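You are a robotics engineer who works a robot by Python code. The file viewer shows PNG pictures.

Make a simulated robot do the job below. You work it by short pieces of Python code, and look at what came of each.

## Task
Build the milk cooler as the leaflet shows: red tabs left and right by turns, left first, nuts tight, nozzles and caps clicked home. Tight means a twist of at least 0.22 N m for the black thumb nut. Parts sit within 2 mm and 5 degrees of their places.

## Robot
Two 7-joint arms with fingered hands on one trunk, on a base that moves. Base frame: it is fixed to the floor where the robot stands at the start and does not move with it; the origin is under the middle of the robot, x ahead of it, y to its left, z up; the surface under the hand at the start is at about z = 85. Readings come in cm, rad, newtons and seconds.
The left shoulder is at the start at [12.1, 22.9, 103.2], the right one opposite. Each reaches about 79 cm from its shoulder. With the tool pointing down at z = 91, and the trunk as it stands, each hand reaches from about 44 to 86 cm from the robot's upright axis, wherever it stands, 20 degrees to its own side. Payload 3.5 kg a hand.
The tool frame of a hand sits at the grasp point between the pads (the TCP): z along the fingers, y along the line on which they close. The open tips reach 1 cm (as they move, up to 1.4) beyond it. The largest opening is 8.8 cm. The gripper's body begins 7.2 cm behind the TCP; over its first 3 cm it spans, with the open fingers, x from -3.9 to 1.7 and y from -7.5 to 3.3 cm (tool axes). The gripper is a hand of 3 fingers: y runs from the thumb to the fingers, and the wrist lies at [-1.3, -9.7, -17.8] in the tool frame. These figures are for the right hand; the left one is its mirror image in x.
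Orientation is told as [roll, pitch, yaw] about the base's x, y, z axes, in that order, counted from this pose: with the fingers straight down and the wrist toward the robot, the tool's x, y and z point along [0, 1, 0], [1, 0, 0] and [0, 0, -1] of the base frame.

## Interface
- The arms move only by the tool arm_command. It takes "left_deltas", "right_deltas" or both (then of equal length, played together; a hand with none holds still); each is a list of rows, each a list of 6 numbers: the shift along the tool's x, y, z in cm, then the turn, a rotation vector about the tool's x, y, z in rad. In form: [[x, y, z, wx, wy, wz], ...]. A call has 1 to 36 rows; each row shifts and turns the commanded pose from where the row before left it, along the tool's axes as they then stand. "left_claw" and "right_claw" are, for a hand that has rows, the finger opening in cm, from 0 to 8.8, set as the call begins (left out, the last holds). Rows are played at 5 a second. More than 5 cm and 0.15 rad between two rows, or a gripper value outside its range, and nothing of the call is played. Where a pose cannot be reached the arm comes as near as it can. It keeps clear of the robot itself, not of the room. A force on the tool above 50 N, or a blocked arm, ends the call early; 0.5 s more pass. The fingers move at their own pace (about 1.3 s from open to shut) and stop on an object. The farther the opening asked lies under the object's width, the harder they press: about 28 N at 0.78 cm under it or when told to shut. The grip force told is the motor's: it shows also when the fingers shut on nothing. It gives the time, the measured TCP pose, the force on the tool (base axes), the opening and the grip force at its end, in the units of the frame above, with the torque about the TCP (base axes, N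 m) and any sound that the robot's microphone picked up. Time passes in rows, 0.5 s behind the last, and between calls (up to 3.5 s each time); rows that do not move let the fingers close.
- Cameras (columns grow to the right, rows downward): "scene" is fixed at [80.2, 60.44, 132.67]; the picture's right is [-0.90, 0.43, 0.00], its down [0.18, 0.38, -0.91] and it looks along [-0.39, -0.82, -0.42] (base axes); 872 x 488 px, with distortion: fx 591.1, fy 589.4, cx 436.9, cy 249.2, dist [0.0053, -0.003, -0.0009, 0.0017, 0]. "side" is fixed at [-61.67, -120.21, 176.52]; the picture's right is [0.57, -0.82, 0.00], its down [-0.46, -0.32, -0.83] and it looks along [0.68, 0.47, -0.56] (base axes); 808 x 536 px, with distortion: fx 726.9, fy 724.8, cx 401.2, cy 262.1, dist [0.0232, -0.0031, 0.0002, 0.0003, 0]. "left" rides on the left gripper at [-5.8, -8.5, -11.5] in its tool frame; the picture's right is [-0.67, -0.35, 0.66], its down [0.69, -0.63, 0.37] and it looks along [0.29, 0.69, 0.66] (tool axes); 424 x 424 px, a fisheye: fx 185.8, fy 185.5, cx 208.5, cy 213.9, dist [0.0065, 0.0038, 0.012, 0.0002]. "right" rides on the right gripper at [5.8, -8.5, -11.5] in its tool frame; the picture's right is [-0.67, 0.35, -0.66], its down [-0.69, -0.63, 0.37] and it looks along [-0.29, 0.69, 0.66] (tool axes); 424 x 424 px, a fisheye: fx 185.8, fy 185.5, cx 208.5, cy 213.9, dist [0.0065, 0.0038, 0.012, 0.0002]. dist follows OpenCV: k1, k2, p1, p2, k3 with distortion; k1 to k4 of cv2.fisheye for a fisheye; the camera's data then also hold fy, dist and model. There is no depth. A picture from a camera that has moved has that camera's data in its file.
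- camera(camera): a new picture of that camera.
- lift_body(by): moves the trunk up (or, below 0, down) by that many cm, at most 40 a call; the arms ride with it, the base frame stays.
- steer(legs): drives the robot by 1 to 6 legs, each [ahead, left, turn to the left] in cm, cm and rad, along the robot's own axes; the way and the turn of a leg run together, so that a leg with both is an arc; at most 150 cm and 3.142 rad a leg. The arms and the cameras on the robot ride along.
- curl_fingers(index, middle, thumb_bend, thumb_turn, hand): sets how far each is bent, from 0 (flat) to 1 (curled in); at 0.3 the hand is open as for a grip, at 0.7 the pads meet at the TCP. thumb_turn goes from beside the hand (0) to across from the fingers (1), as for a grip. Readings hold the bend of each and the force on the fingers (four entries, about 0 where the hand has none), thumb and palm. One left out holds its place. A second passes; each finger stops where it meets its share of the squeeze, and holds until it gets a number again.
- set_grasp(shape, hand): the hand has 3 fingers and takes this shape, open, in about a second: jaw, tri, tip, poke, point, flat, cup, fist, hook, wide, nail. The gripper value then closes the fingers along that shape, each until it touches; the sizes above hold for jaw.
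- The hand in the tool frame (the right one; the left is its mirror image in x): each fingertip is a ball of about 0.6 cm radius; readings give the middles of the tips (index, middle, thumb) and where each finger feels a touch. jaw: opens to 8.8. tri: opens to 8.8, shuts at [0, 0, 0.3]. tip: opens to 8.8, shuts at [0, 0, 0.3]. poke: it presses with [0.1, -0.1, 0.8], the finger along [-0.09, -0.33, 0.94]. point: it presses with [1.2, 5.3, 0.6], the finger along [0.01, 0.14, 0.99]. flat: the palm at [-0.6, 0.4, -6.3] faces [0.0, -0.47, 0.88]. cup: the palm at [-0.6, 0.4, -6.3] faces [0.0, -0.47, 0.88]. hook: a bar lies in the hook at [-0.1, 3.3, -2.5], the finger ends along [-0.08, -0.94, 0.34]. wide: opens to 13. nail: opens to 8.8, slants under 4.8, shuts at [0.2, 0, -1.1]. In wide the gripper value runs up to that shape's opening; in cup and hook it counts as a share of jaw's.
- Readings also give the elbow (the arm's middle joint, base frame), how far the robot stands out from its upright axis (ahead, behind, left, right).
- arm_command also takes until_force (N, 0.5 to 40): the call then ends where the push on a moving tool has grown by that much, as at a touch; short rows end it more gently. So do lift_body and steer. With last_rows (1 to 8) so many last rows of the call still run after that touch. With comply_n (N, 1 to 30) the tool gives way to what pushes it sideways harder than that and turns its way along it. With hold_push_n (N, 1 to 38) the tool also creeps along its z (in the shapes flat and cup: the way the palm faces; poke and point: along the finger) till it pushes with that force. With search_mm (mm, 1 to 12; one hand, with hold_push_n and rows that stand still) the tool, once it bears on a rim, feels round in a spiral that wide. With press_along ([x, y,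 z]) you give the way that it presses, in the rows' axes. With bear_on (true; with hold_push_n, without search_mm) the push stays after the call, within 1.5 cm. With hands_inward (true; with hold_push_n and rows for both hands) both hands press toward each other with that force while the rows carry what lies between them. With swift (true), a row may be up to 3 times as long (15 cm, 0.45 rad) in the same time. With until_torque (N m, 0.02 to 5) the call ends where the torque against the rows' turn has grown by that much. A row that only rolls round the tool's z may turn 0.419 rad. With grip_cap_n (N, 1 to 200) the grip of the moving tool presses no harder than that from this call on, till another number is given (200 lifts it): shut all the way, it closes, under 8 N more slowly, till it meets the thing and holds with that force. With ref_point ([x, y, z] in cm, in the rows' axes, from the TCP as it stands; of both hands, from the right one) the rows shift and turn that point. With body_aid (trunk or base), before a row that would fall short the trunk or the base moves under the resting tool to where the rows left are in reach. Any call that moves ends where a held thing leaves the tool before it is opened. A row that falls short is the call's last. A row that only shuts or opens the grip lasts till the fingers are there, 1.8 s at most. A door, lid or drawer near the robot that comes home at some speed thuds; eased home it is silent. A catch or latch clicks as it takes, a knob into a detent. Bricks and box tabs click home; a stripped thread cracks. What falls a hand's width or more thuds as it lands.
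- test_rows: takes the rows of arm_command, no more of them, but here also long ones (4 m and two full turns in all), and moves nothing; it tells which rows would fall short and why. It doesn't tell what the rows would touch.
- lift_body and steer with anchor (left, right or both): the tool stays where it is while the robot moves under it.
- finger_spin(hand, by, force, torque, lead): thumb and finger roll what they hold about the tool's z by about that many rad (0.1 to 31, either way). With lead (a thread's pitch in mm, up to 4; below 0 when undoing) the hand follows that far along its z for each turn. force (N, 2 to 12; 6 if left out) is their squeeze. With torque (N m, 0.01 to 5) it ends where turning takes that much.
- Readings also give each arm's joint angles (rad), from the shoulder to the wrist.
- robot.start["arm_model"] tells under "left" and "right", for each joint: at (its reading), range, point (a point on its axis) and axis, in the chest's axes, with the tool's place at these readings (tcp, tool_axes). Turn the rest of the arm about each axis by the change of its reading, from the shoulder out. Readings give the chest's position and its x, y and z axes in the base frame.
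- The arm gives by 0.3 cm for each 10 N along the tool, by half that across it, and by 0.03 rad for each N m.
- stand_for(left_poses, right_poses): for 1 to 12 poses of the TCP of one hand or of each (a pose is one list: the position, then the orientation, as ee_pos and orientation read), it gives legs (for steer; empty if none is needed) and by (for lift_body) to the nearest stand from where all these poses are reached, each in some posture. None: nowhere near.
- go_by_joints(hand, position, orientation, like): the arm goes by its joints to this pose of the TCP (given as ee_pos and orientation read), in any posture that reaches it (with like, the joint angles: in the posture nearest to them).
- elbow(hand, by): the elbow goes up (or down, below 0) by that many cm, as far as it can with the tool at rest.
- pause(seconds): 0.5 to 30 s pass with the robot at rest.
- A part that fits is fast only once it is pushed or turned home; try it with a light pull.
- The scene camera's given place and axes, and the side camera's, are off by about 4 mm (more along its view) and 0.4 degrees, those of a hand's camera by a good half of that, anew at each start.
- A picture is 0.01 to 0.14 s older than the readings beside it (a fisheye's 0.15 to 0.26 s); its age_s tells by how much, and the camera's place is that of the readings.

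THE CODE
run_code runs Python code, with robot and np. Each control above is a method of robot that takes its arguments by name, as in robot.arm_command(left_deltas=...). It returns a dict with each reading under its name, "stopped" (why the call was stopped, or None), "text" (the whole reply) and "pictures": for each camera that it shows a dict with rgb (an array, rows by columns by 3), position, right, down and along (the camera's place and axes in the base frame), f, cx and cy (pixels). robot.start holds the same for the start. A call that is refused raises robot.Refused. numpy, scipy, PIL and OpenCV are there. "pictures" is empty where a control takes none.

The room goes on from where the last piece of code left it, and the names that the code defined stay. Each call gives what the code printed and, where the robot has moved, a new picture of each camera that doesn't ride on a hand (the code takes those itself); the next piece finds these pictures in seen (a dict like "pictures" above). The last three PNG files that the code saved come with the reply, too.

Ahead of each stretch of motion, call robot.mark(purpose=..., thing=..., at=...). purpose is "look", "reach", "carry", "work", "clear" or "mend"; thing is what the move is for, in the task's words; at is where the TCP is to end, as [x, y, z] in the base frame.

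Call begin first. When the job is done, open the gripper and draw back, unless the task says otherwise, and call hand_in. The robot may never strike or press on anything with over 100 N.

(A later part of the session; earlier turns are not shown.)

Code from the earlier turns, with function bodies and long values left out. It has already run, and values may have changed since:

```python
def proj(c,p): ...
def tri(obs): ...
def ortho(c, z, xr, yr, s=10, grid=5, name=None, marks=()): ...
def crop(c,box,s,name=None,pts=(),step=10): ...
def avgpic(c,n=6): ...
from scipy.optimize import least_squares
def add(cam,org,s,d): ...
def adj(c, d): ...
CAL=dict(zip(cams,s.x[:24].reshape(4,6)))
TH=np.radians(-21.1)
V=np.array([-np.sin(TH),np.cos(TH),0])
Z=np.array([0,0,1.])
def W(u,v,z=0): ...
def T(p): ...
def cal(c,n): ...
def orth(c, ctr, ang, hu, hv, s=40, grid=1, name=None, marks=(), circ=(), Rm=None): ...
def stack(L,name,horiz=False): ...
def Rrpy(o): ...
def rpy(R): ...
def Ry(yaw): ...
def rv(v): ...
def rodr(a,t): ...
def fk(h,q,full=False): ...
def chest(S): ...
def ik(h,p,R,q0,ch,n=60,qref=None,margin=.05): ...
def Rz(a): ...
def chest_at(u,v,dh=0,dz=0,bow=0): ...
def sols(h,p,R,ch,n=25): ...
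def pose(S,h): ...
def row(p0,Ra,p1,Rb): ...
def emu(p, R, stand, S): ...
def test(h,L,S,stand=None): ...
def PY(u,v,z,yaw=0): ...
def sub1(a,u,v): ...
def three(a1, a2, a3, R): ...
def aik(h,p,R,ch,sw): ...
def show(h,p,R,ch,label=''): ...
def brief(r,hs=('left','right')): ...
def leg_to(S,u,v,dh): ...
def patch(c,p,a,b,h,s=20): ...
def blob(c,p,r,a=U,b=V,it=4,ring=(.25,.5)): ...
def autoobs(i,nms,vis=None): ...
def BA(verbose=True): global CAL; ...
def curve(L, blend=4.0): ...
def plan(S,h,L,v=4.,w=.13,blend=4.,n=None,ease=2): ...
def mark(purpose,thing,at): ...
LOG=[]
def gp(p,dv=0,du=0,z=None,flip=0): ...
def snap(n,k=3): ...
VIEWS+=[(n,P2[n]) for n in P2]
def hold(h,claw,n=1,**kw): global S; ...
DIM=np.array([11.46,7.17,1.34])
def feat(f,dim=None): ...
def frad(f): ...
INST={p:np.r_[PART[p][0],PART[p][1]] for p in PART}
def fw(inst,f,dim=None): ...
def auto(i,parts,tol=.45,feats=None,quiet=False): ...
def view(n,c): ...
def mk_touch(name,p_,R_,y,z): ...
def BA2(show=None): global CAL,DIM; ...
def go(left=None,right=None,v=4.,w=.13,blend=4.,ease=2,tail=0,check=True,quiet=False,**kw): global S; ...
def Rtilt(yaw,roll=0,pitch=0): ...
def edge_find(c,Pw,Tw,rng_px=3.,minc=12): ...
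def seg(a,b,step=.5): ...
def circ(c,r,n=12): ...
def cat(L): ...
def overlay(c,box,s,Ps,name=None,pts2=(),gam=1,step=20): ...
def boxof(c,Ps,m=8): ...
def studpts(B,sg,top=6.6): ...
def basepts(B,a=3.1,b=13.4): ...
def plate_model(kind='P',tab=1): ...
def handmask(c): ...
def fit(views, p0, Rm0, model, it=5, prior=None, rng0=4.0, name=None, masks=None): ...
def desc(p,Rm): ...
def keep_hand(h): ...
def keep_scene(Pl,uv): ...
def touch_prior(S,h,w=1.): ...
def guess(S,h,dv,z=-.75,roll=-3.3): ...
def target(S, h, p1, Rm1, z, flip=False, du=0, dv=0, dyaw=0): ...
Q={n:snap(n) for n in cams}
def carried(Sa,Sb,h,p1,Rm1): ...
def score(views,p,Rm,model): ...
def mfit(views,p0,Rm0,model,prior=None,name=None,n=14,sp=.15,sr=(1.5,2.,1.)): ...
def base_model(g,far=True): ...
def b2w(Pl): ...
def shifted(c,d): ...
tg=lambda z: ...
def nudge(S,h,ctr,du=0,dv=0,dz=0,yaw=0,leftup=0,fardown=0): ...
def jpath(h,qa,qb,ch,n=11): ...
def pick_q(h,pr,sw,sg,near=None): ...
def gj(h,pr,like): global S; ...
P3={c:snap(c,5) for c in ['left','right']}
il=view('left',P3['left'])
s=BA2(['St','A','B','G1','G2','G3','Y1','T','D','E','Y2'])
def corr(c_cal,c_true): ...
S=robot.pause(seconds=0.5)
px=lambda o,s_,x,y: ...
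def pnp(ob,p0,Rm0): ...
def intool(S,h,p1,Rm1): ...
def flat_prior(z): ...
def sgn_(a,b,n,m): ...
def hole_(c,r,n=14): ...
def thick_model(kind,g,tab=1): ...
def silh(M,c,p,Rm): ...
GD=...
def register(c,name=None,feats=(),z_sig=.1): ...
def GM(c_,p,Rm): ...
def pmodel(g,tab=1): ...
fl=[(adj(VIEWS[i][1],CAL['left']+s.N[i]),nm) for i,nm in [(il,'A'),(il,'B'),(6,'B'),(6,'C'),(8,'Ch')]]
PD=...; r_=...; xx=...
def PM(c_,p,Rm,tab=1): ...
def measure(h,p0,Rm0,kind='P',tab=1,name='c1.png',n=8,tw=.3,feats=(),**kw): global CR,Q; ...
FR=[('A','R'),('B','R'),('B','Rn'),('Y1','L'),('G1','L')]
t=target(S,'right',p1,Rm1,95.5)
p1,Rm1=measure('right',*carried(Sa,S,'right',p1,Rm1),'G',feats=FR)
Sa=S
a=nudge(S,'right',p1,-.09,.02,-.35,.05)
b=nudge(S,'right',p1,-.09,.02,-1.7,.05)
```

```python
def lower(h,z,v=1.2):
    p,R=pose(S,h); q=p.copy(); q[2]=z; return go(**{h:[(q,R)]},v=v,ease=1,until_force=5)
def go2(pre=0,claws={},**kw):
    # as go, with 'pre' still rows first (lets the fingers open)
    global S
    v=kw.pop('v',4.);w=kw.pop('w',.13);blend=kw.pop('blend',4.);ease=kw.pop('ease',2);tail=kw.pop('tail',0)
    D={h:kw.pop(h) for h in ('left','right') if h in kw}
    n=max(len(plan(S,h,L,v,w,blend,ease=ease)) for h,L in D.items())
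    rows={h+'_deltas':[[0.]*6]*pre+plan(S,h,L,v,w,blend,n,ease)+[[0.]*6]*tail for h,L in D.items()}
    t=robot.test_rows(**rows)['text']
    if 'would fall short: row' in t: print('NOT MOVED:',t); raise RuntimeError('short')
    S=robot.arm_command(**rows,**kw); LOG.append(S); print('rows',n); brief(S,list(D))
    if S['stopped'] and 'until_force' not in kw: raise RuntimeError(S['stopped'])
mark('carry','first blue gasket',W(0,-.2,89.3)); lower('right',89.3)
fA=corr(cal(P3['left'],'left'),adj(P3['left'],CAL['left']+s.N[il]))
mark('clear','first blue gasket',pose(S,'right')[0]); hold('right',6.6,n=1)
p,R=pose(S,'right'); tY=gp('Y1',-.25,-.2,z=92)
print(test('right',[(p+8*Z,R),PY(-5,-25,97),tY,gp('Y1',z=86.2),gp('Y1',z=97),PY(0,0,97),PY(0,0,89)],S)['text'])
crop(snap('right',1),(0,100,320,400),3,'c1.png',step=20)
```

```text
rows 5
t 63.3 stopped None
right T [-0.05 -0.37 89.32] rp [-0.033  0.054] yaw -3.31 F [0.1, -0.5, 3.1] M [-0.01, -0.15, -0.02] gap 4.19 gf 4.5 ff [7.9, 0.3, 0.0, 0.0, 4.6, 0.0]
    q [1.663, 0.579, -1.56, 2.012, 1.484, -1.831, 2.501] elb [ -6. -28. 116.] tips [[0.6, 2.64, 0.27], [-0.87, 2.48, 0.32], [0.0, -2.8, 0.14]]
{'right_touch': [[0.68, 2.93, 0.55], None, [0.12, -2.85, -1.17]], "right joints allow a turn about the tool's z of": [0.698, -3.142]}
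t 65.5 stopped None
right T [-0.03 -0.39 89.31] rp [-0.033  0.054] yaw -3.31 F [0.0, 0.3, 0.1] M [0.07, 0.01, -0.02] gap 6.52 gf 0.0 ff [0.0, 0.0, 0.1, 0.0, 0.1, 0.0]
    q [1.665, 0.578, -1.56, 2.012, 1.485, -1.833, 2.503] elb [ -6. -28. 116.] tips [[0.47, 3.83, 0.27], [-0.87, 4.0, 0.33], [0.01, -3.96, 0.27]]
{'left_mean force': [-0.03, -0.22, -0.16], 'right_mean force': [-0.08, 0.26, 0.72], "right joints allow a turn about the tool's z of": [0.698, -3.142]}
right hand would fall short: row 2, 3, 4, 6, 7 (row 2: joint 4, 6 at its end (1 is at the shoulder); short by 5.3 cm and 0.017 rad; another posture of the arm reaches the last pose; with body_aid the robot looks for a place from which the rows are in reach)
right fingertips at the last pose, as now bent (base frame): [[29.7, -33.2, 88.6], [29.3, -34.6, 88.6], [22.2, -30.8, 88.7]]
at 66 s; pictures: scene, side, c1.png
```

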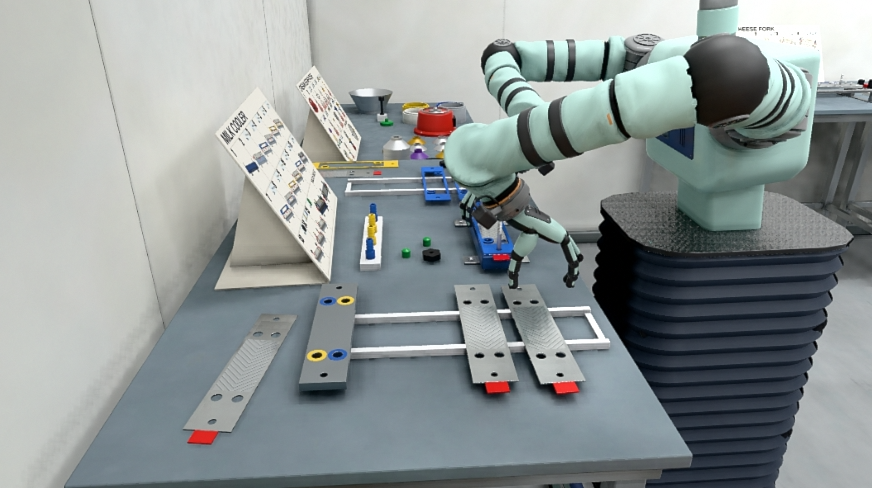

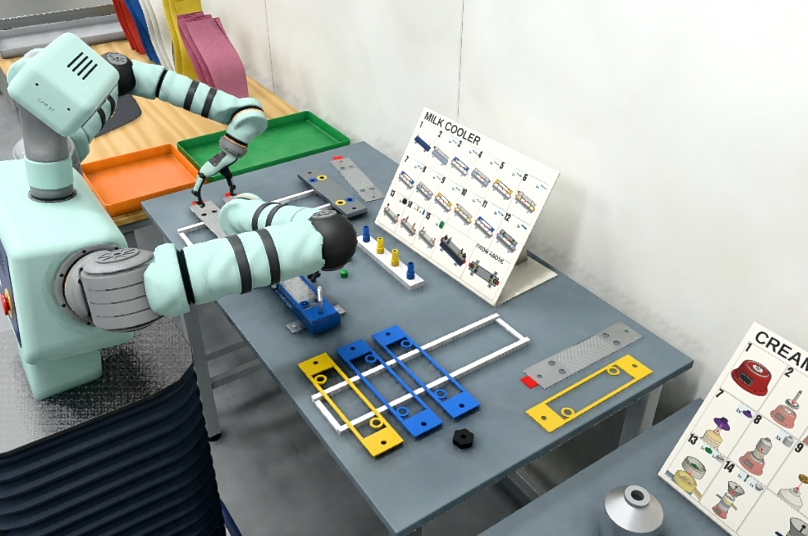

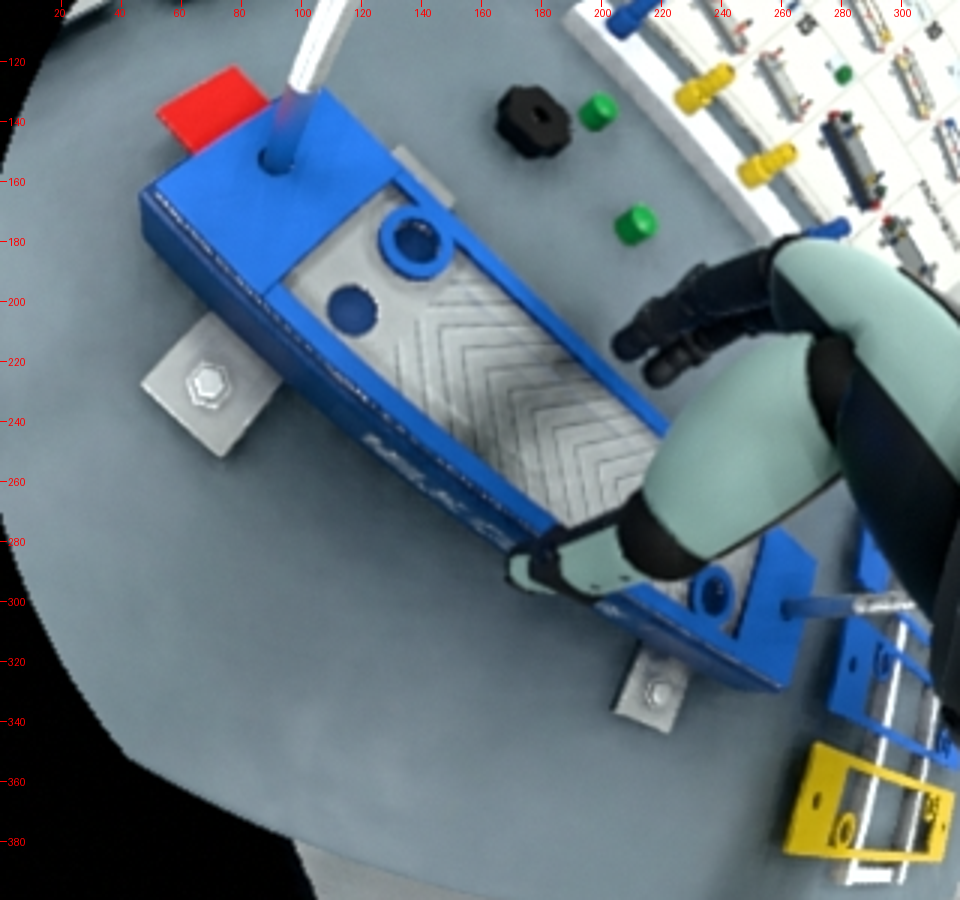

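```python
p,R=pose(S,'right')
for L in ([(p+8*Z,R),PY(3,-18,97),PY(0,-33,94),gp('Y1',-.25,z=90),gp('Y1',z=86.2),gp('Y1',z=89),PY(0,-33,94),PY(3,-20,98),PY(0,0,97),PY(0,0,89)],
          [(p+8*Z,R),PY(6,-18,97),PY(2,-36,94),gp('Y1',-.25,z=89),gp('Y1',z=86.2),gp('Y1',z=88.5),PY(2,-36,92),PY(6,-20,98),PY(0,0,97),PY(0,0,89)]):
    print(test('right',L,S)['text'].split('\n')[0])
ch=chest(S); print(T(ch[0]))
def ikq(h,pr,q0):
    q,e,pts=ik(h,*pr,q0,chest(S),margin=0); return q,e
for z in (86.2,90,94): print(ikq('right',gp('Y1',z=z),[.3,1.2,-.3,2.3,1.3,-1.4,1.3]))
```

```text
every row is in reach
every row is in reach
[-42.03   -0.022 114.51 ]
(array([-0.097,  1.341, -0.1  ,  2.413,  1.019, -1.287,  1.313]), np.float64(3.0987007810768755e-05))
(array([-0.117,  1.451,  0.024,  2.458,  1.159, -1.304,  1.354]), np.float64(4.550714823025649e-05))
(array([-0.175,  1.548,  0.207,  2.48 ,  1.323, -1.317,  1.368]), np.float64(0.0001285260179440208))
at 66 s; pictures: scene, side
```

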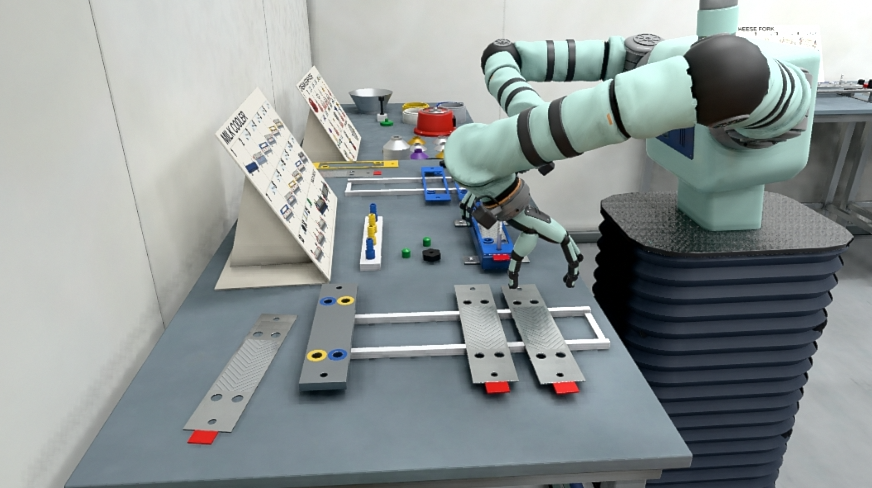

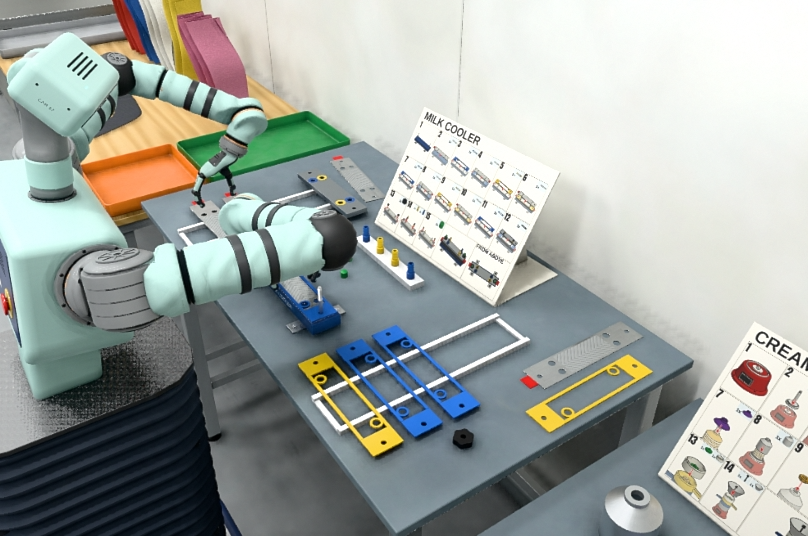

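```python
p,R=pose(S,'right'); tY=gp('Y1',-.25,-.2,z=89.5); tA=fA(gp('A',0,-.15,z=86.02,flip=np.pi)); print(T(tA[0]))
mark('reach','second plate',tA[0])
go2(right=[(p+8*Z,R),PY(3,-18,97),PY(0,-33,94),tY],left=[tA],blend=[4,6,4],tail=1,left_claw=6.9,right_claw=6.4)
hold('left',3.5,n=1,grip_cap_n=10)
```

```text
[-2.169 34.036 85.975]
rows 14
t 69.2 stopped None
left T [-2.09 33.85 86.08] rp [0.001 0.   ] yaw -178.36 F [-0.3, 0.0, 0.0] M [-0.02, -0.01, -0.01] gap 6.87 gf 0.0 ff [0.0, 0.0, 0.0, 0.0, 0.1, 0.0]
    q [1.576, 1.199, -1.838, 1.548, -1.637, 1.899, -0.089] elb [-15.  44. 118.] tips [[-0.55, 4.03, 0.24], [0.92, 3.96, 0.31], [-0.01, -4.03, 0.34]]
right T [ -7.47 -33.39  89.51] rp [-0.004  0.002] yaw -0.21 F [-0.8, 0.0, -0.5] M [-0.03, 0.03, 0.02] gap 6.21 gf 0.2 ff [0.1, 0.1, 0.0, 0.0, 0.0, 0.0]
    q [0.431, 1.883, -0.744, 2.513, 0.874, -0.942, 1.682] elb [-34. -53. 122.] tips [[0.47, 3.75, 0.28], [-0.87, 3.78, 0.31], [-0.02, -3.91, 0.21]]
{"left joints allow a turn about the tool's z of": [2.443, -2.269], "right joints allow a turn about the tool's z of": [0.0, -0.349]}
t 70.5 stopped None
left T [-2.1  33.85 86.05] rp [0.001 0.002] yaw -178.36 F [0.1, 0.3, 0.7] M [0.0, -0.02, 0.02] gap 4.5 gf 10.4 ff [9.5, 0.6, 0.0, 0.0, 9.3, 0.0]
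    q [1.576, 1.199, -1.838, 1.55, -1.637, 1.899, -0.087] elb [-15.  44. 118.] tips [[-0.5, 2.89, 0.28], [0.91, 2.62, 0.27], [0.04, -3.01, 0.31]]
{'left_mean force': [0.01, 0.11, 0.07], 'left_touch': [[-0.62, 3.13, -0.54], [0.95, 3.12, -0.74], [-0.02, -2.76, -0.29]], 'right_mean force': [-0.06, 0.0, -0.05], "left joints allow a turn about the tool's z of": [2.443, -2.269]}
at 71 s; pictures: scene, side
```

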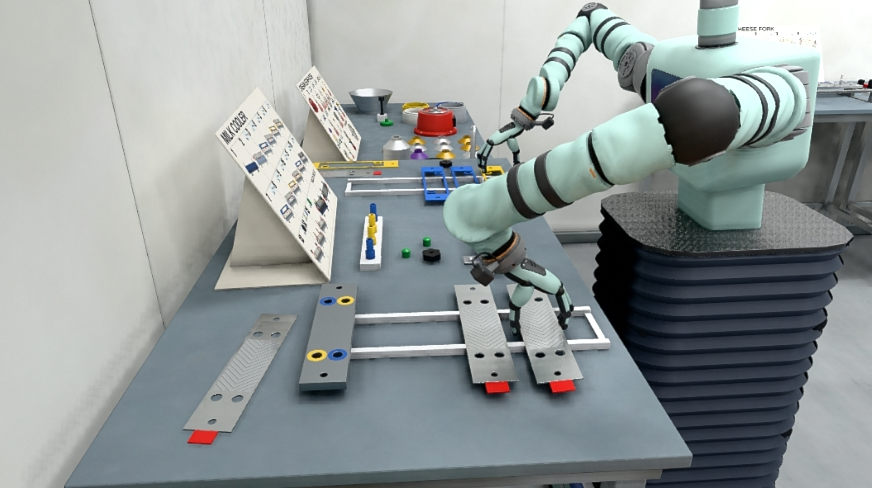

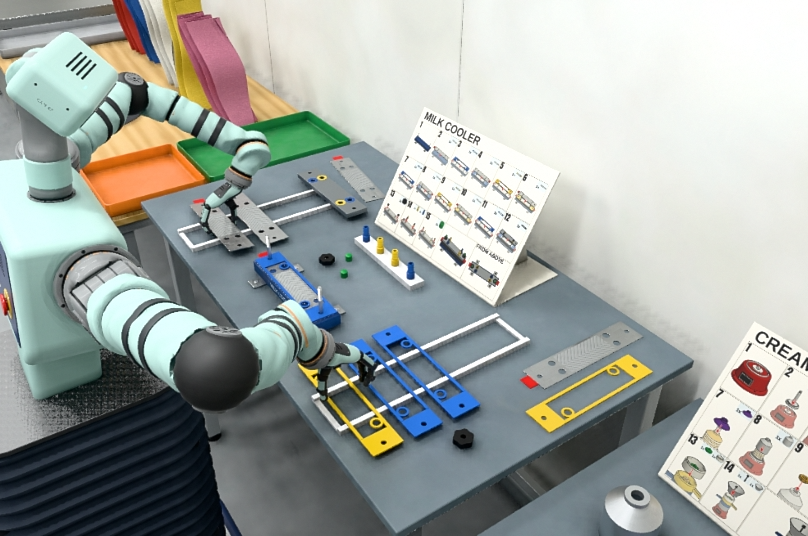

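```python
p,R=pose(S,'left'); t=(W(-.1,.15,96.2),Rtilt(.8,2)); mark('carry','second plate',t[0])
go(left=[(p+5*Z,R),PY(0,30,96,150),PY(2,20,98.5,90),(W(0,2,98.5),Rtilt(8,2)),t],v=2.6,w=.14,blend=[3,6,6,2],ease=3,tail=2)
FL=[('Y1','L'),('G1','L'),('G2','L'),('B','R'),('B','Rn'),('B','Rf')]
p0,Rm0=guess(S,'left',.1,-.75,-3)
p1,Rm1=measure('left',p0,Rm0,'P',-1,feats=FL,n=14,sp=.2,sr=(3,2,1.5)); intool(S,'left',p1,Rm1)
```

```text
rows 28
t 77.0 stopped None
left T [-0.04  0.24 96.34] rp [-0.004  0.04 ] yaw 0.93 F [0.9, 4.5, 1.8] M [-0.09, 0.05, -0.03] gap 3.52 gf 4.9 ff [7.2, 0.0, 0.1, 0.0, 7.6, 0.0]
    q [2.133, 0.648, -1.838, 2.08, -2.358, 1.386, -1.506] elb [ -9.  26. 129.] tips [[-0.42, 2.17, 0.37], [0.91, 2.16, 0.35], [0.07, -2.48, 0.14]]
{'left_mean force': [0.96, 3.61, 1.3], 'left_touch': [[-0.72, 2.88, -2.96], None, [-0.02, -2.32, -0.51]], 'right_mean force': [0.06, -0.39, 0.13], "left joints allow a turn about the tool's z of": [1.047, -5.061]}
camera shift u,v,z -0.047 0.109 0.038 rot mrad [0.  0.3 0.4] 48 4
scores [28, 26, 26, 25, 25, 23, 22, 22, 21, 21, 20, 16, 14, 13]
centre [-0.137  0.666 97.767] holes [ 0.858 11.975 96.012] [ -1.131 -10.642  99.523] yaw -5.03  left-up -8.79  far-down 7.10
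fit 0.18 [37]
hole errors [array([0.79, 0.58]), array([-1.16,  0.93])]
in tool: centre [ 0.42  -0.147 -1.424] long axis [0.984 0.109 0.145] across [-0.121  0.989  0.083]
at 77 s; pictures: scene, side, c1.png
```

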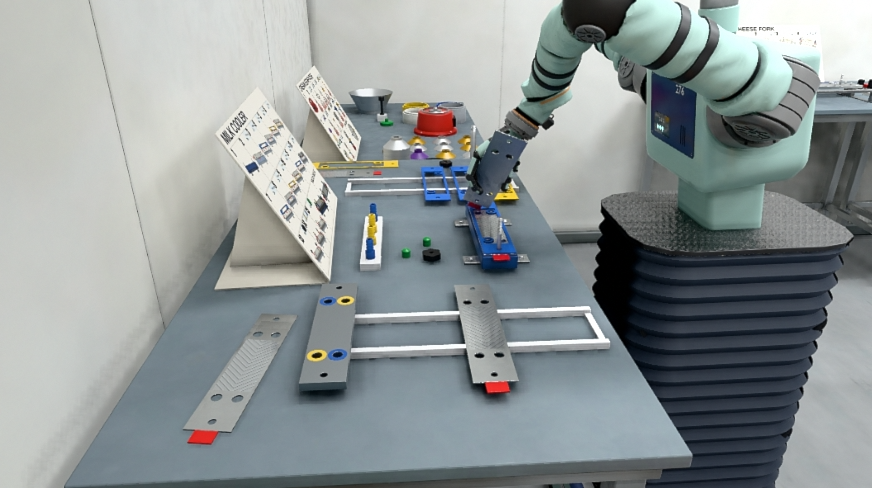

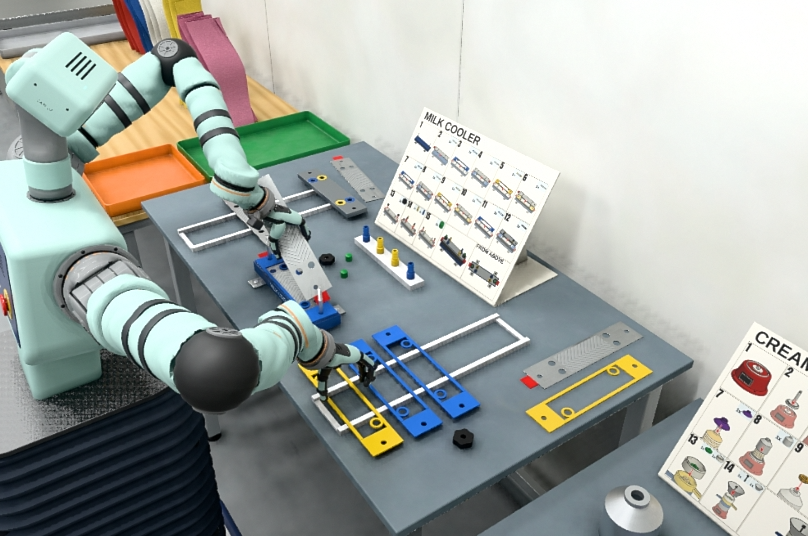

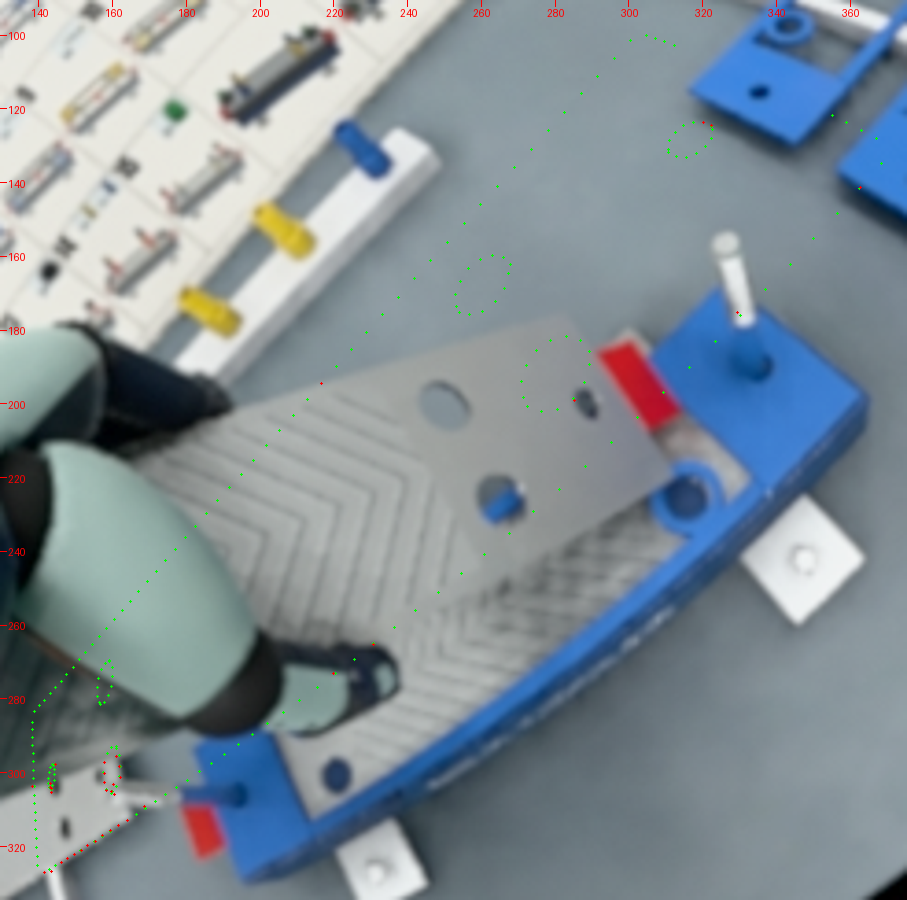

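```python
ob=[(CR,(0,-DIM[0],0),(288.2,199.2)),(CR,(DIM[2],-DIM[1],0),(249.8,200.0)),(CR,(-DIM[2],-DIM[1],0),(264.9,225.2)),(CR,(2.9,-13,0),(282.5,175.3)),(CR,(-2.9,-13,0),(313.2,215.7))]
pa,Ra=pnp(ob,W(0,0,97.5),Rz(TH)@rv([.6,0,0])@rv([0,-.3,0])); desc(pa,Ra)
cC=cal(snap('scene',1),'scene'); cS=cal(snap('side',1),'side')
pa,Ra=mfit([(CR,1,None),(cC,1,None),(cS,1,None)],pa,Ra,plate_model('P',-1),None,'c1.png',n=8,sp=.1,sr=(1,1,1)); intool(S,'left',pa,Ra)
print('tab corners',[T(pa+Ra@np.array([k*1.45,-15.15,0])) for k in (1,-1)],'end corners',[T(pa+Ra@np.array([k*2.9,-13,0])) for k in (1,-1)])
p,R=pose(S,'left'); print('contacts in plate frame',[Ra.T@(p+R@np.array(t)-pa) for t in S['left_touch'] if t is not None])
```

```text
pnp 1.0
centre [ 0.866  1.434 98.364] holes [ -0.268   9.888 106.059] [ 1.999 -7.019 90.67 ] yaw 7.64  left-up 42.05  far-down -22.15
scores [225, 222, 205, 205, 205, 200, 199, 199]
centre [ 0.318  1.429 98.988] holes [ -0.859   9.776 106.791] [ 1.496 -6.918 91.185] yaw 8.03  left-up 42.79  far-down -22.37
fit 0.3 [68, 142, 164]
in tool: centre [ 1.171  0.271 -2.666] long axis [ 0.726 -0.118 -0.678] across [-0.144  0.938 -0.316]
tab corners [array([ 3.251, -9.763, 89.101]), array([ 0.491, -9.395, 88.291])] end corners [array([ 4.411, -8.385, 90.967]), array([-1.109, -7.649, 89.347])]
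contacts in plate frame [array([ 2.811, -1.479,  0.615]), array([-2.941, -2.021,  0.219])]
at 77 s; pictures: c1.png
```

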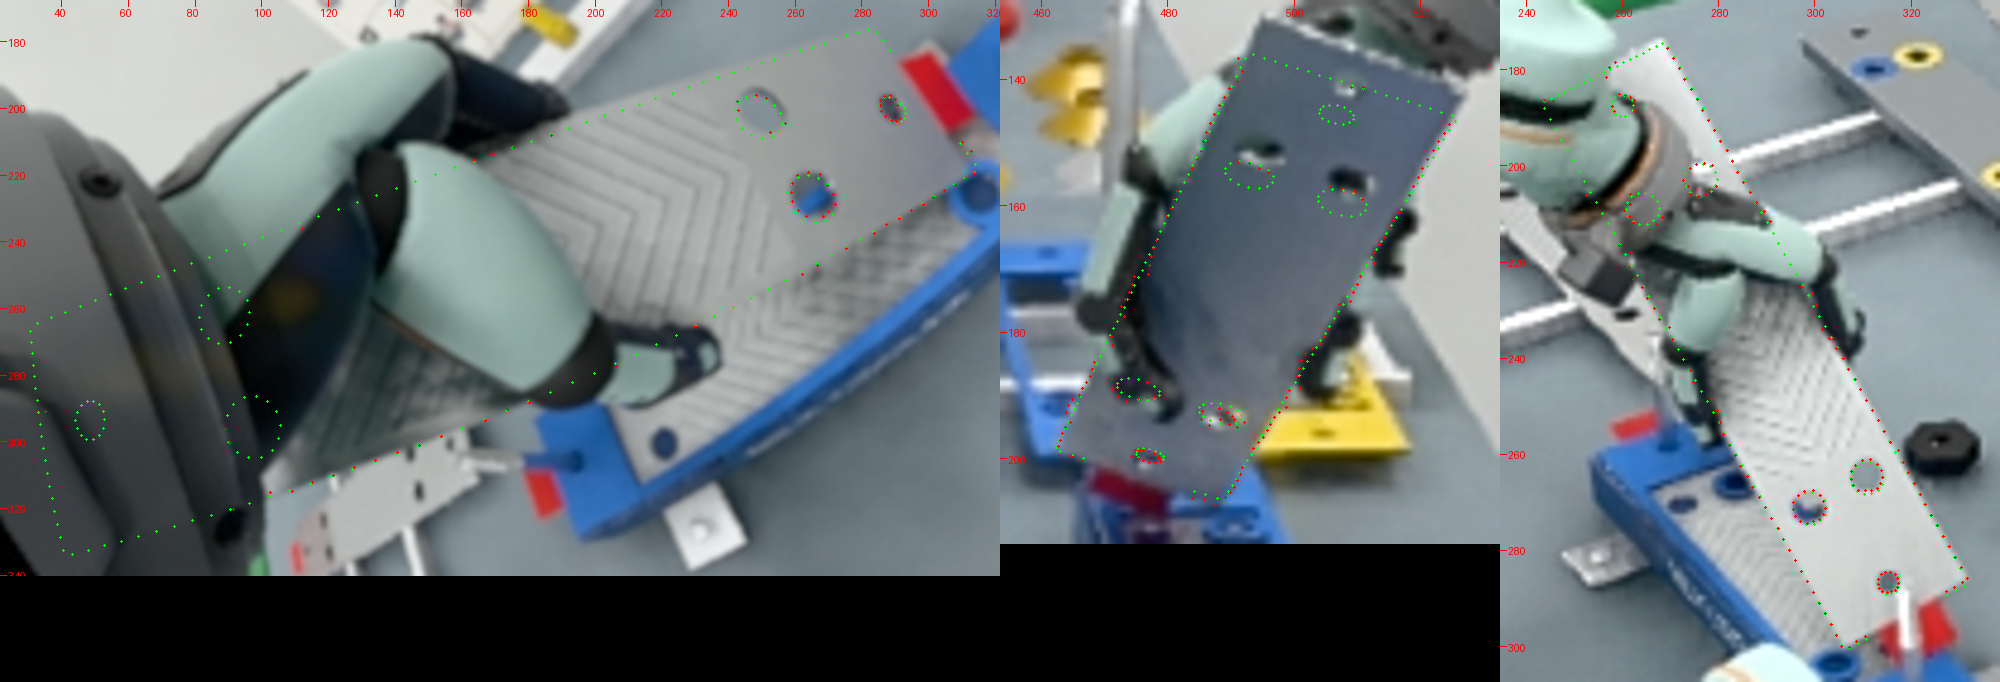

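```python
ps=lambda x,y:(460+(x-1042)/6.33,140+(y-79)/6.33)
pd=lambda x,y:(240+(x-1527)/4.8,180+(y-70)/4.8)
ob2=ob+[(cC,(2.9,13,0),ps(1268,18)),(cC,(-2.9,13,0),ps(1466,93)),(cC,(0,DIM[0],0),ps(1351,89)),(cC,(DIM[2],DIM[1],0),ps(1260,152)),(cC,(-DIM[2],DIM[1],0),ps(1353,182)),
 (cS,(0,-DIM[0],0),pd(1889,582)),(cS,(DIM[2],-DIM[1],0),pd(1867,476)),(cS,(-DIM[2],-DIM[1],0),pd(1809,507)),(cS,(2.9,13,0),pd(1664,42))]
pa,Ra=pnp(ob2,pa,Ra); desc(pa,Ra)
pa,Ra=mfit([(CR,1,lambda P_,uv:P_[:,1]<-2),(cC,1,None),(cS,1,None)],pa,Ra,PM(CR,pa,Ra,-1),None,'c1.png',n=4,sp=.05,sr=(.3,.3,.3)); intool(S,'left',pa,Ra)
def tabc(pa,Ra): return [T(pa+Ra@np.array([k*1.45,-15.15,0])).round(2) for k in (1,-1)]
print('tab',tabc(pa,Ra))
p,R=pose(S,'left'); ct=[p+R@np.array(t) for t in S['left_touch'] if t is not None]; print('contacts',[Ra.T@(c_-pa) for c_ in ct],[T(c_) for c_ in ct])
ax=ct[0]-ct[1]; ax/=np.linalg.norm(ax); hc=(ct[0]+ct[1])/2; print('axis',Rz(-TH)@ax,'com from hinge',Rz(-TH)@(pa-.2*Ra[:,1]-hc))
for a in range(0,70,10):
    A=rv(-np.radians(a)*ax); pb,Rb=hc+A@(pa-hc),A@Ra; print(a,end=' '); desc(pb,Rb); print('    tab',tabc(pb,Rb))
```

```text
pnp 2.2
centre [ 0.167  1.085 99.303] holes [ -1.297   9.132 107.368] [ 1.632 -6.962 91.237] yaw 10.31  left-up 44.60  far-down -25.75
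scores [300, 300, 300, 300]
centre [ 0.084  1.086 99.349] holes [ -1.381   9.02  107.525] [ 1.55  -6.849 91.174] yaw 10.46  left-up 45.38  far-down -27.13
fit 0.2 [66, 181, 166]
in tool: centre [ 0.83   0.017 -3.016] long axis [ 0.69  -0.145 -0.709] across [-0.174  0.918 -0.357]
tab [array([ 3.37, -9.61, 89.03]), array([ 0.66, -9.15, 88.1 ])]
contacts [array([ 2.877, -1.523, -0.003]), array([-2.891, -2.025, -0.063])] [array([ 2.968, -0.417, 99.185]), array([-2.337,  0.187, 96.942])]
axis [ 0.916 -0.104  0.387] com from hinge [-0.205  1.063  1.143]
0 centre [ 0.084  1.086 99.349] holes [ -1.381   9.02  107.525] [ 1.55  -6.849 91.174] yaw 10.46  left-up 45.38  far-down -27.13
    tab [array([ 3.37, -9.61, 89.03]), array([ 0.66, -9.15, 88.1 ])]
10 centre [ 0.194  1.287 99.144] holes [ -0.553  10.499 105.966] [ 0.942 -7.924 92.322] yaw 4.64  left-up 36.43  far-down -24.18
    tab [array([  2.53, -11.11,  90.62]), array([ -0.17, -10.62,  89.67])]
20 centre [ 0.312  1.446 98.907] holes [  0.333  11.651 104.18 ] [ 0.292 -8.76  93.635] yaw -0.12  left-up 27.32  far-down -22.53
    tab [array([  1.62, -12.27,  92.45]), array([ -1.05, -11.76,  91.46])]
30 centre [ 0.435  1.556 98.647] holes [  1.251  12.442 102.222] [-0.381 -9.33  95.073] yaw -4.29  left-up 18.13  far-down -21.78
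    tab [array([  0.69, -13.07,  94.44]), array([ -1.97, -12.53,  93.42])]
40 centre [ 0.558  1.615 98.371] holes [  2.173  12.848 100.151] [-1.056 -9.617 96.592] yaw -8.18  left-up 8.91  far-down -21.74
    tab [array([ -0.25, -13.47,  96.55]), array([ -2.89, -12.93,  95.49])]
50 centre [ 0.679  1.621 98.088] holes [ 3.07  12.856 98.031] [-1.713 -9.614 98.145] yaw -12.02  left-up -0.29  far-down -22.32
    tab [array([ -1.16, -13.47,  98.71]), array([ -3.79, -12.92,  97.61])]
60 centre [ 0.793  1.574 97.806] holes [ 3.917 12.467 95.925] [-2.331 -9.319 99.687] yaw -16.00  left-up -9.43  far-down -23.52
    tab [array([ -2.02, -13.07, 100.86]), array([ -4.63, -12.52,  99.72])]
at 77 s; pictures: c1.png
```

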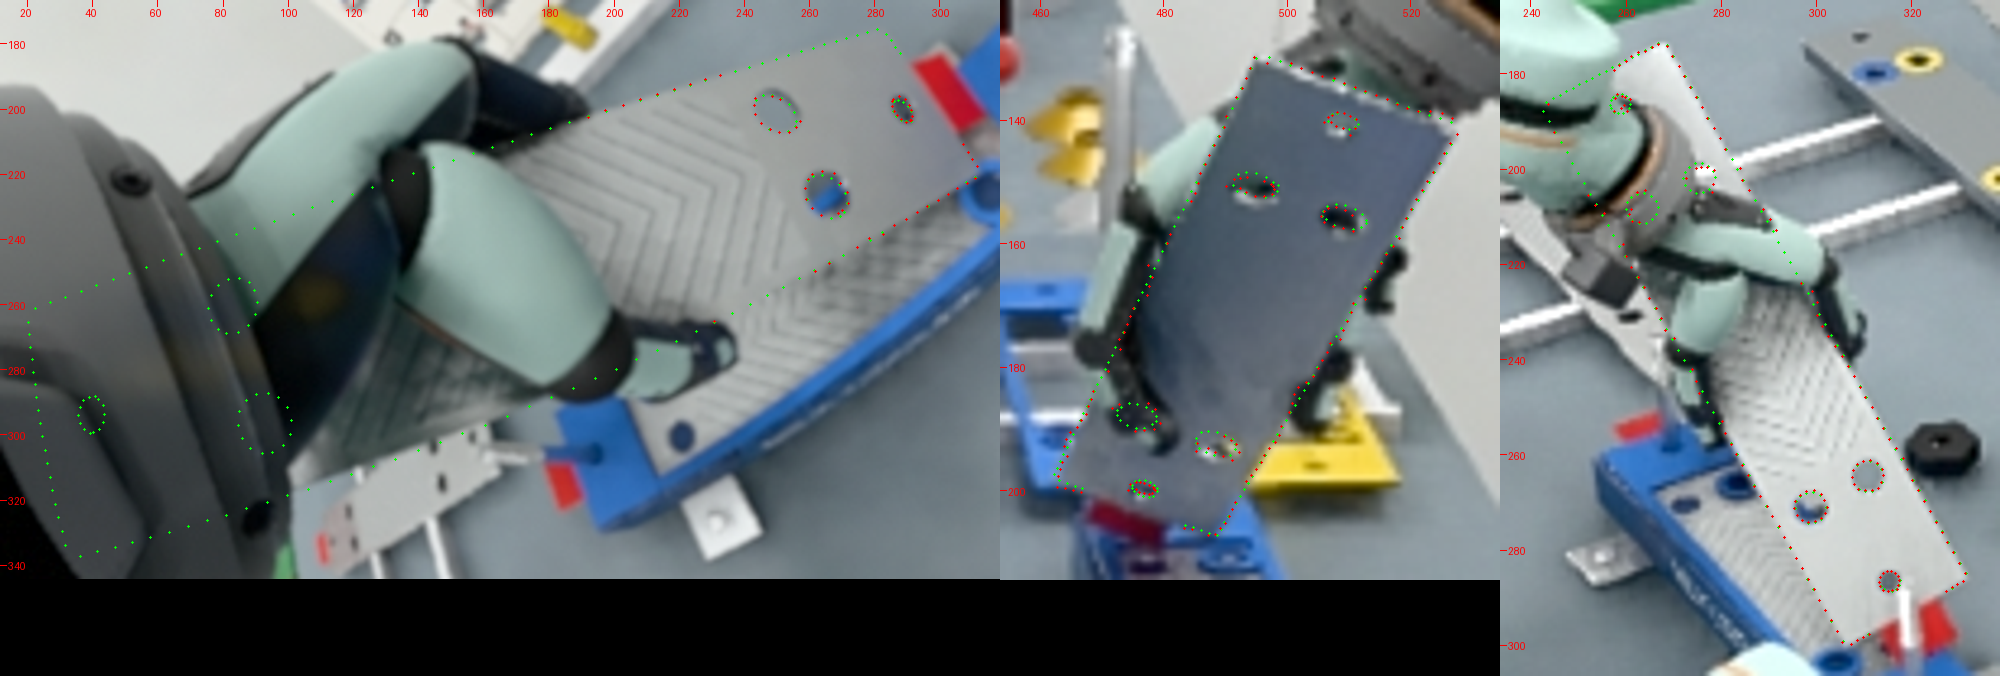

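```python
p,R=pose(S,'left'); wp=[]
for k in (.25,.5,.75,1.):
    A1=rv(-np.radians(30.5*k)*ax); A2=rv(np.radians(3.0*k)*Z)@rv(np.radians(9*k)*V)
    Rb=A2@A1@Ra; off=A2@A1@(pa-hc)
    tabm=off+Rb@np.array([0,-15.15,0]); low=min((off+Rb@np.array([q*1.45,-15.15,0]))[2] for q in (1,-1))
    tgt=W(2.0*(1-k)+.1*k,-9.38*(1-k)-8.7*k+.6*np.sin(np.pi*k),0)
    h_=tgt-tabm; h_[2]=88.1+.25*k-low
    wp.append((h_+A2@(p-hc),A2@R)); desc(h_+off,Rb); print('   TCP',T(wp[-1][0]),tabc(h_+off,Rb))
pb,Rb=h_+off,Rb
st=fw(INST['St'],'L'); print('stud in plate frame',Rb.T@(st-pb))
```

```text
centre [ 0.525  2.983 98.071] holes [ -0.234  11.906 105.265] [ 1.283 -5.94  90.878] yaw 4.86  left-up 38.77  far-down -21.87
   TCP [ 0.219  1.978 95.226] [array([ 2.89, -9.01, 89.  ]), array([ 0.16, -8.56, 88.16])]
centre [ 0.878  4.446 96.568] holes [  0.747  14.217 102.607] [ 1.008 -5.324 90.53 ] yaw 0.77  left-up 31.72  far-down -17.89
   TCP [ 0.403  3.299 93.917] [array([ 2.43, -8.66, 88.98]), array([-0.33, -8.22, 88.22])]
centre [ 1.102  5.347 94.87 ] holes [ 1.502 15.805 99.605] [ 0.702 -5.111 90.135] yaw -2.19  left-up 24.34  far-down -14.82
   TCP [ 0.474  4.081 92.438] [array([ 1.97, -8.65, 88.96]), array([-0.82, -8.24, 88.29])]
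centre [ 1.179  5.767 93.013] holes [ 1.997 16.736 96.323] [ 0.361 -5.202 89.703] yaw -4.27  left-up 16.75  far-down -12.39
   TCP [ 0.416  4.407 90.823] [array([ 1.51, -8.89, 88.95]), array([-1.31, -8.51, 88.35])]
stud in plate frame [-1.499  5.769  0.303]
at 77 s; pictures: none, as the robot has not moved
```

```python
wp=[]
for k in (.25,.5,.75,1.):
    A1=rv(-np.radians(30.*k)*ax); A2=rv(np.radians(7.0*k)*Z)@rv(np.radians(9*k)*V)
    Rb=A2@A1@Ra; off=A2@A1@(pa-hc)
    tabm=off+Rb@np.array([0,-15.15,0]); low=min((off+Rb@np.array([q*1.45,-15.15,0]))[2] for q in (1,-1))
    tgt=W(2.0*(1-k)+.1*k,-9.38*(1-k)-8.7*k+.6*np.sin(np.pi*k),0)
    h_=tgt-tabm; h_[2]=88.1+.25*k-low
    wp.append((h_+A2@(p-hc),A2@R))
pb,Rb=h_+off,Rb; desc(pb,Rb); print('stud in plate frame',Rb.T@(st-pb))
mark('mend','second plate',wp[-1][0])
go(left=wp,v=1.0,w=.05,blend=1,ease=1,tail=2)
Q={n:snap(n,2) for n in ('left','scene','side')}
crop(Q['left'],(100,100,424,400),3,'c1.png',step=20)
stack([crop(Q['scene'],(450,150,550,280),7),crop(Q['side'],(240,200,360,340),6.5)],'c2.png',True)
```

```text
centre [ 0.138  5.77  93.135] holes [ 0.166 16.741 96.538] [ 0.109 -5.201 89.732] yaw -0.15  left-up 17.23  far-down -12.38
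stud in plate frame [-0.131  5.824 -0.195]
rows 9
t 79.1 stopped stopped in row 8 (left hand): the held thing left the tool; the commanded pose is now the measured one
left T [-0.18  3.85 92.47] rp [0.002 0.154] yaw 6.2 F [0.2, -0.4, 0.2] M [0.0, -0.01, 0.0] gap 3.42 gf 0.0 ff [0.0, 0.0, 0.1, 0.0, 0.1, 0.0]
    q [2.035, 0.71, -1.88, 2.08, -2.327, 1.347, -1.499] elb [ -9.  29. 127.] tips [[-0.5, 2.45, 0.36], [0.91, 2.27, 0.32], [-0.02, -2.36, 0.24]]
{"left joints allow a turn about the tool's z of": [1.047, -4.887], 'stopped in row 8 (left hand)': 'the held thing left the tool; the commanded pose is now the measured one'}
Traceback (most recent call last):
  File "code58", line 12, in <module>
    go(left=wp,v=1.0,w=.05,blend=1,ease=1,tail=2)
    ~~^^^^^^^^^^^^^^^^^^^^^^^^^^^^^^^^^^^^^^^^^^^
  File "code23", line 43, in go
    if S['stopped'] and 'until_force' not in kw and 'until_torque' not in kw: raise RuntimeError(S['stopped'])
                                                                              ^^^^^^^^^^^^^^^^^^^^^^^^^^^^^^^^
RuntimeError: stopped in row 8 (left hand): the held thing left the tool; the commanded pose is now the measured one
at 79 s; pictures: scene, side
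```

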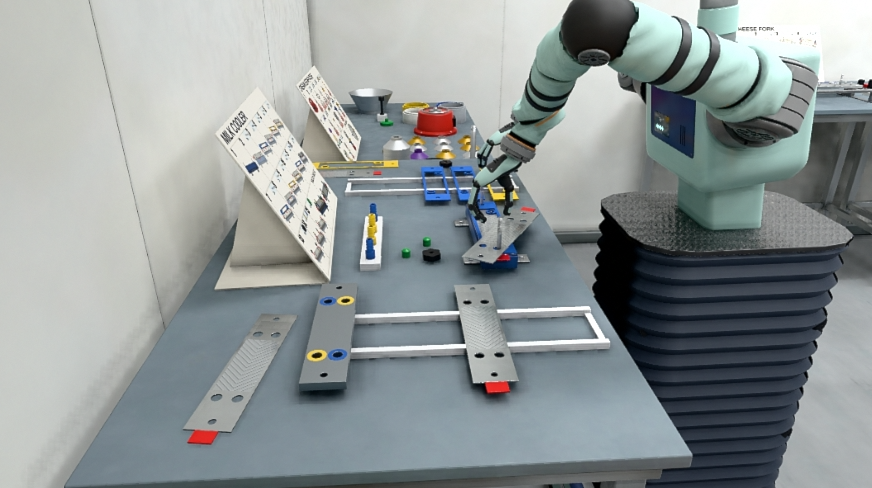

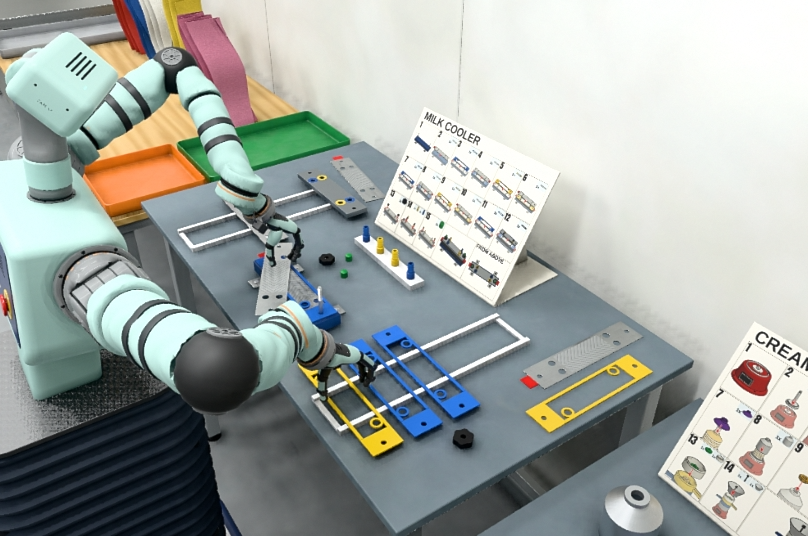

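```python
S=robot.pause(seconds=0.5); brief(S,['left'])
Q={n:snap(n,2) for n in ('left','scene','side')}
crop(Q['left'],(100,124,424,424),3.5,'c1.png',step=20)
stack([crop(Q['scene'],(450,170,550,280),8),crop(Q['side'],(230,220,350,340),7)],'c2.png',True)
```

```text
t 79.6 stopped None
left T [-0.19  3.76 92.4 ] rp [0.002 0.154] yaw 6.2 F [-0.5, 0.0, -0.9] M [0.0, 0.01, -0.01] gap 3.42 gf 0.0 ff [0.0, 0.0, 0.0, 0.0, 0.0, 0.1]
    q [2.037, 0.712, -1.88, 2.08, -2.325, 1.347, -1.501] elb [ -8.  29. 127.] tips [[-0.5, 2.45, 0.36], [0.91, 2.27, 0.32], [-0.02, -2.36, 0.24]]
{'left_mean force': [-0.25, -0.25, 0.11], 'right_mean force': [0.02, 0.6, 0.04]}
at 80 s; pictures: scene, side, c1.png, c2.png
```

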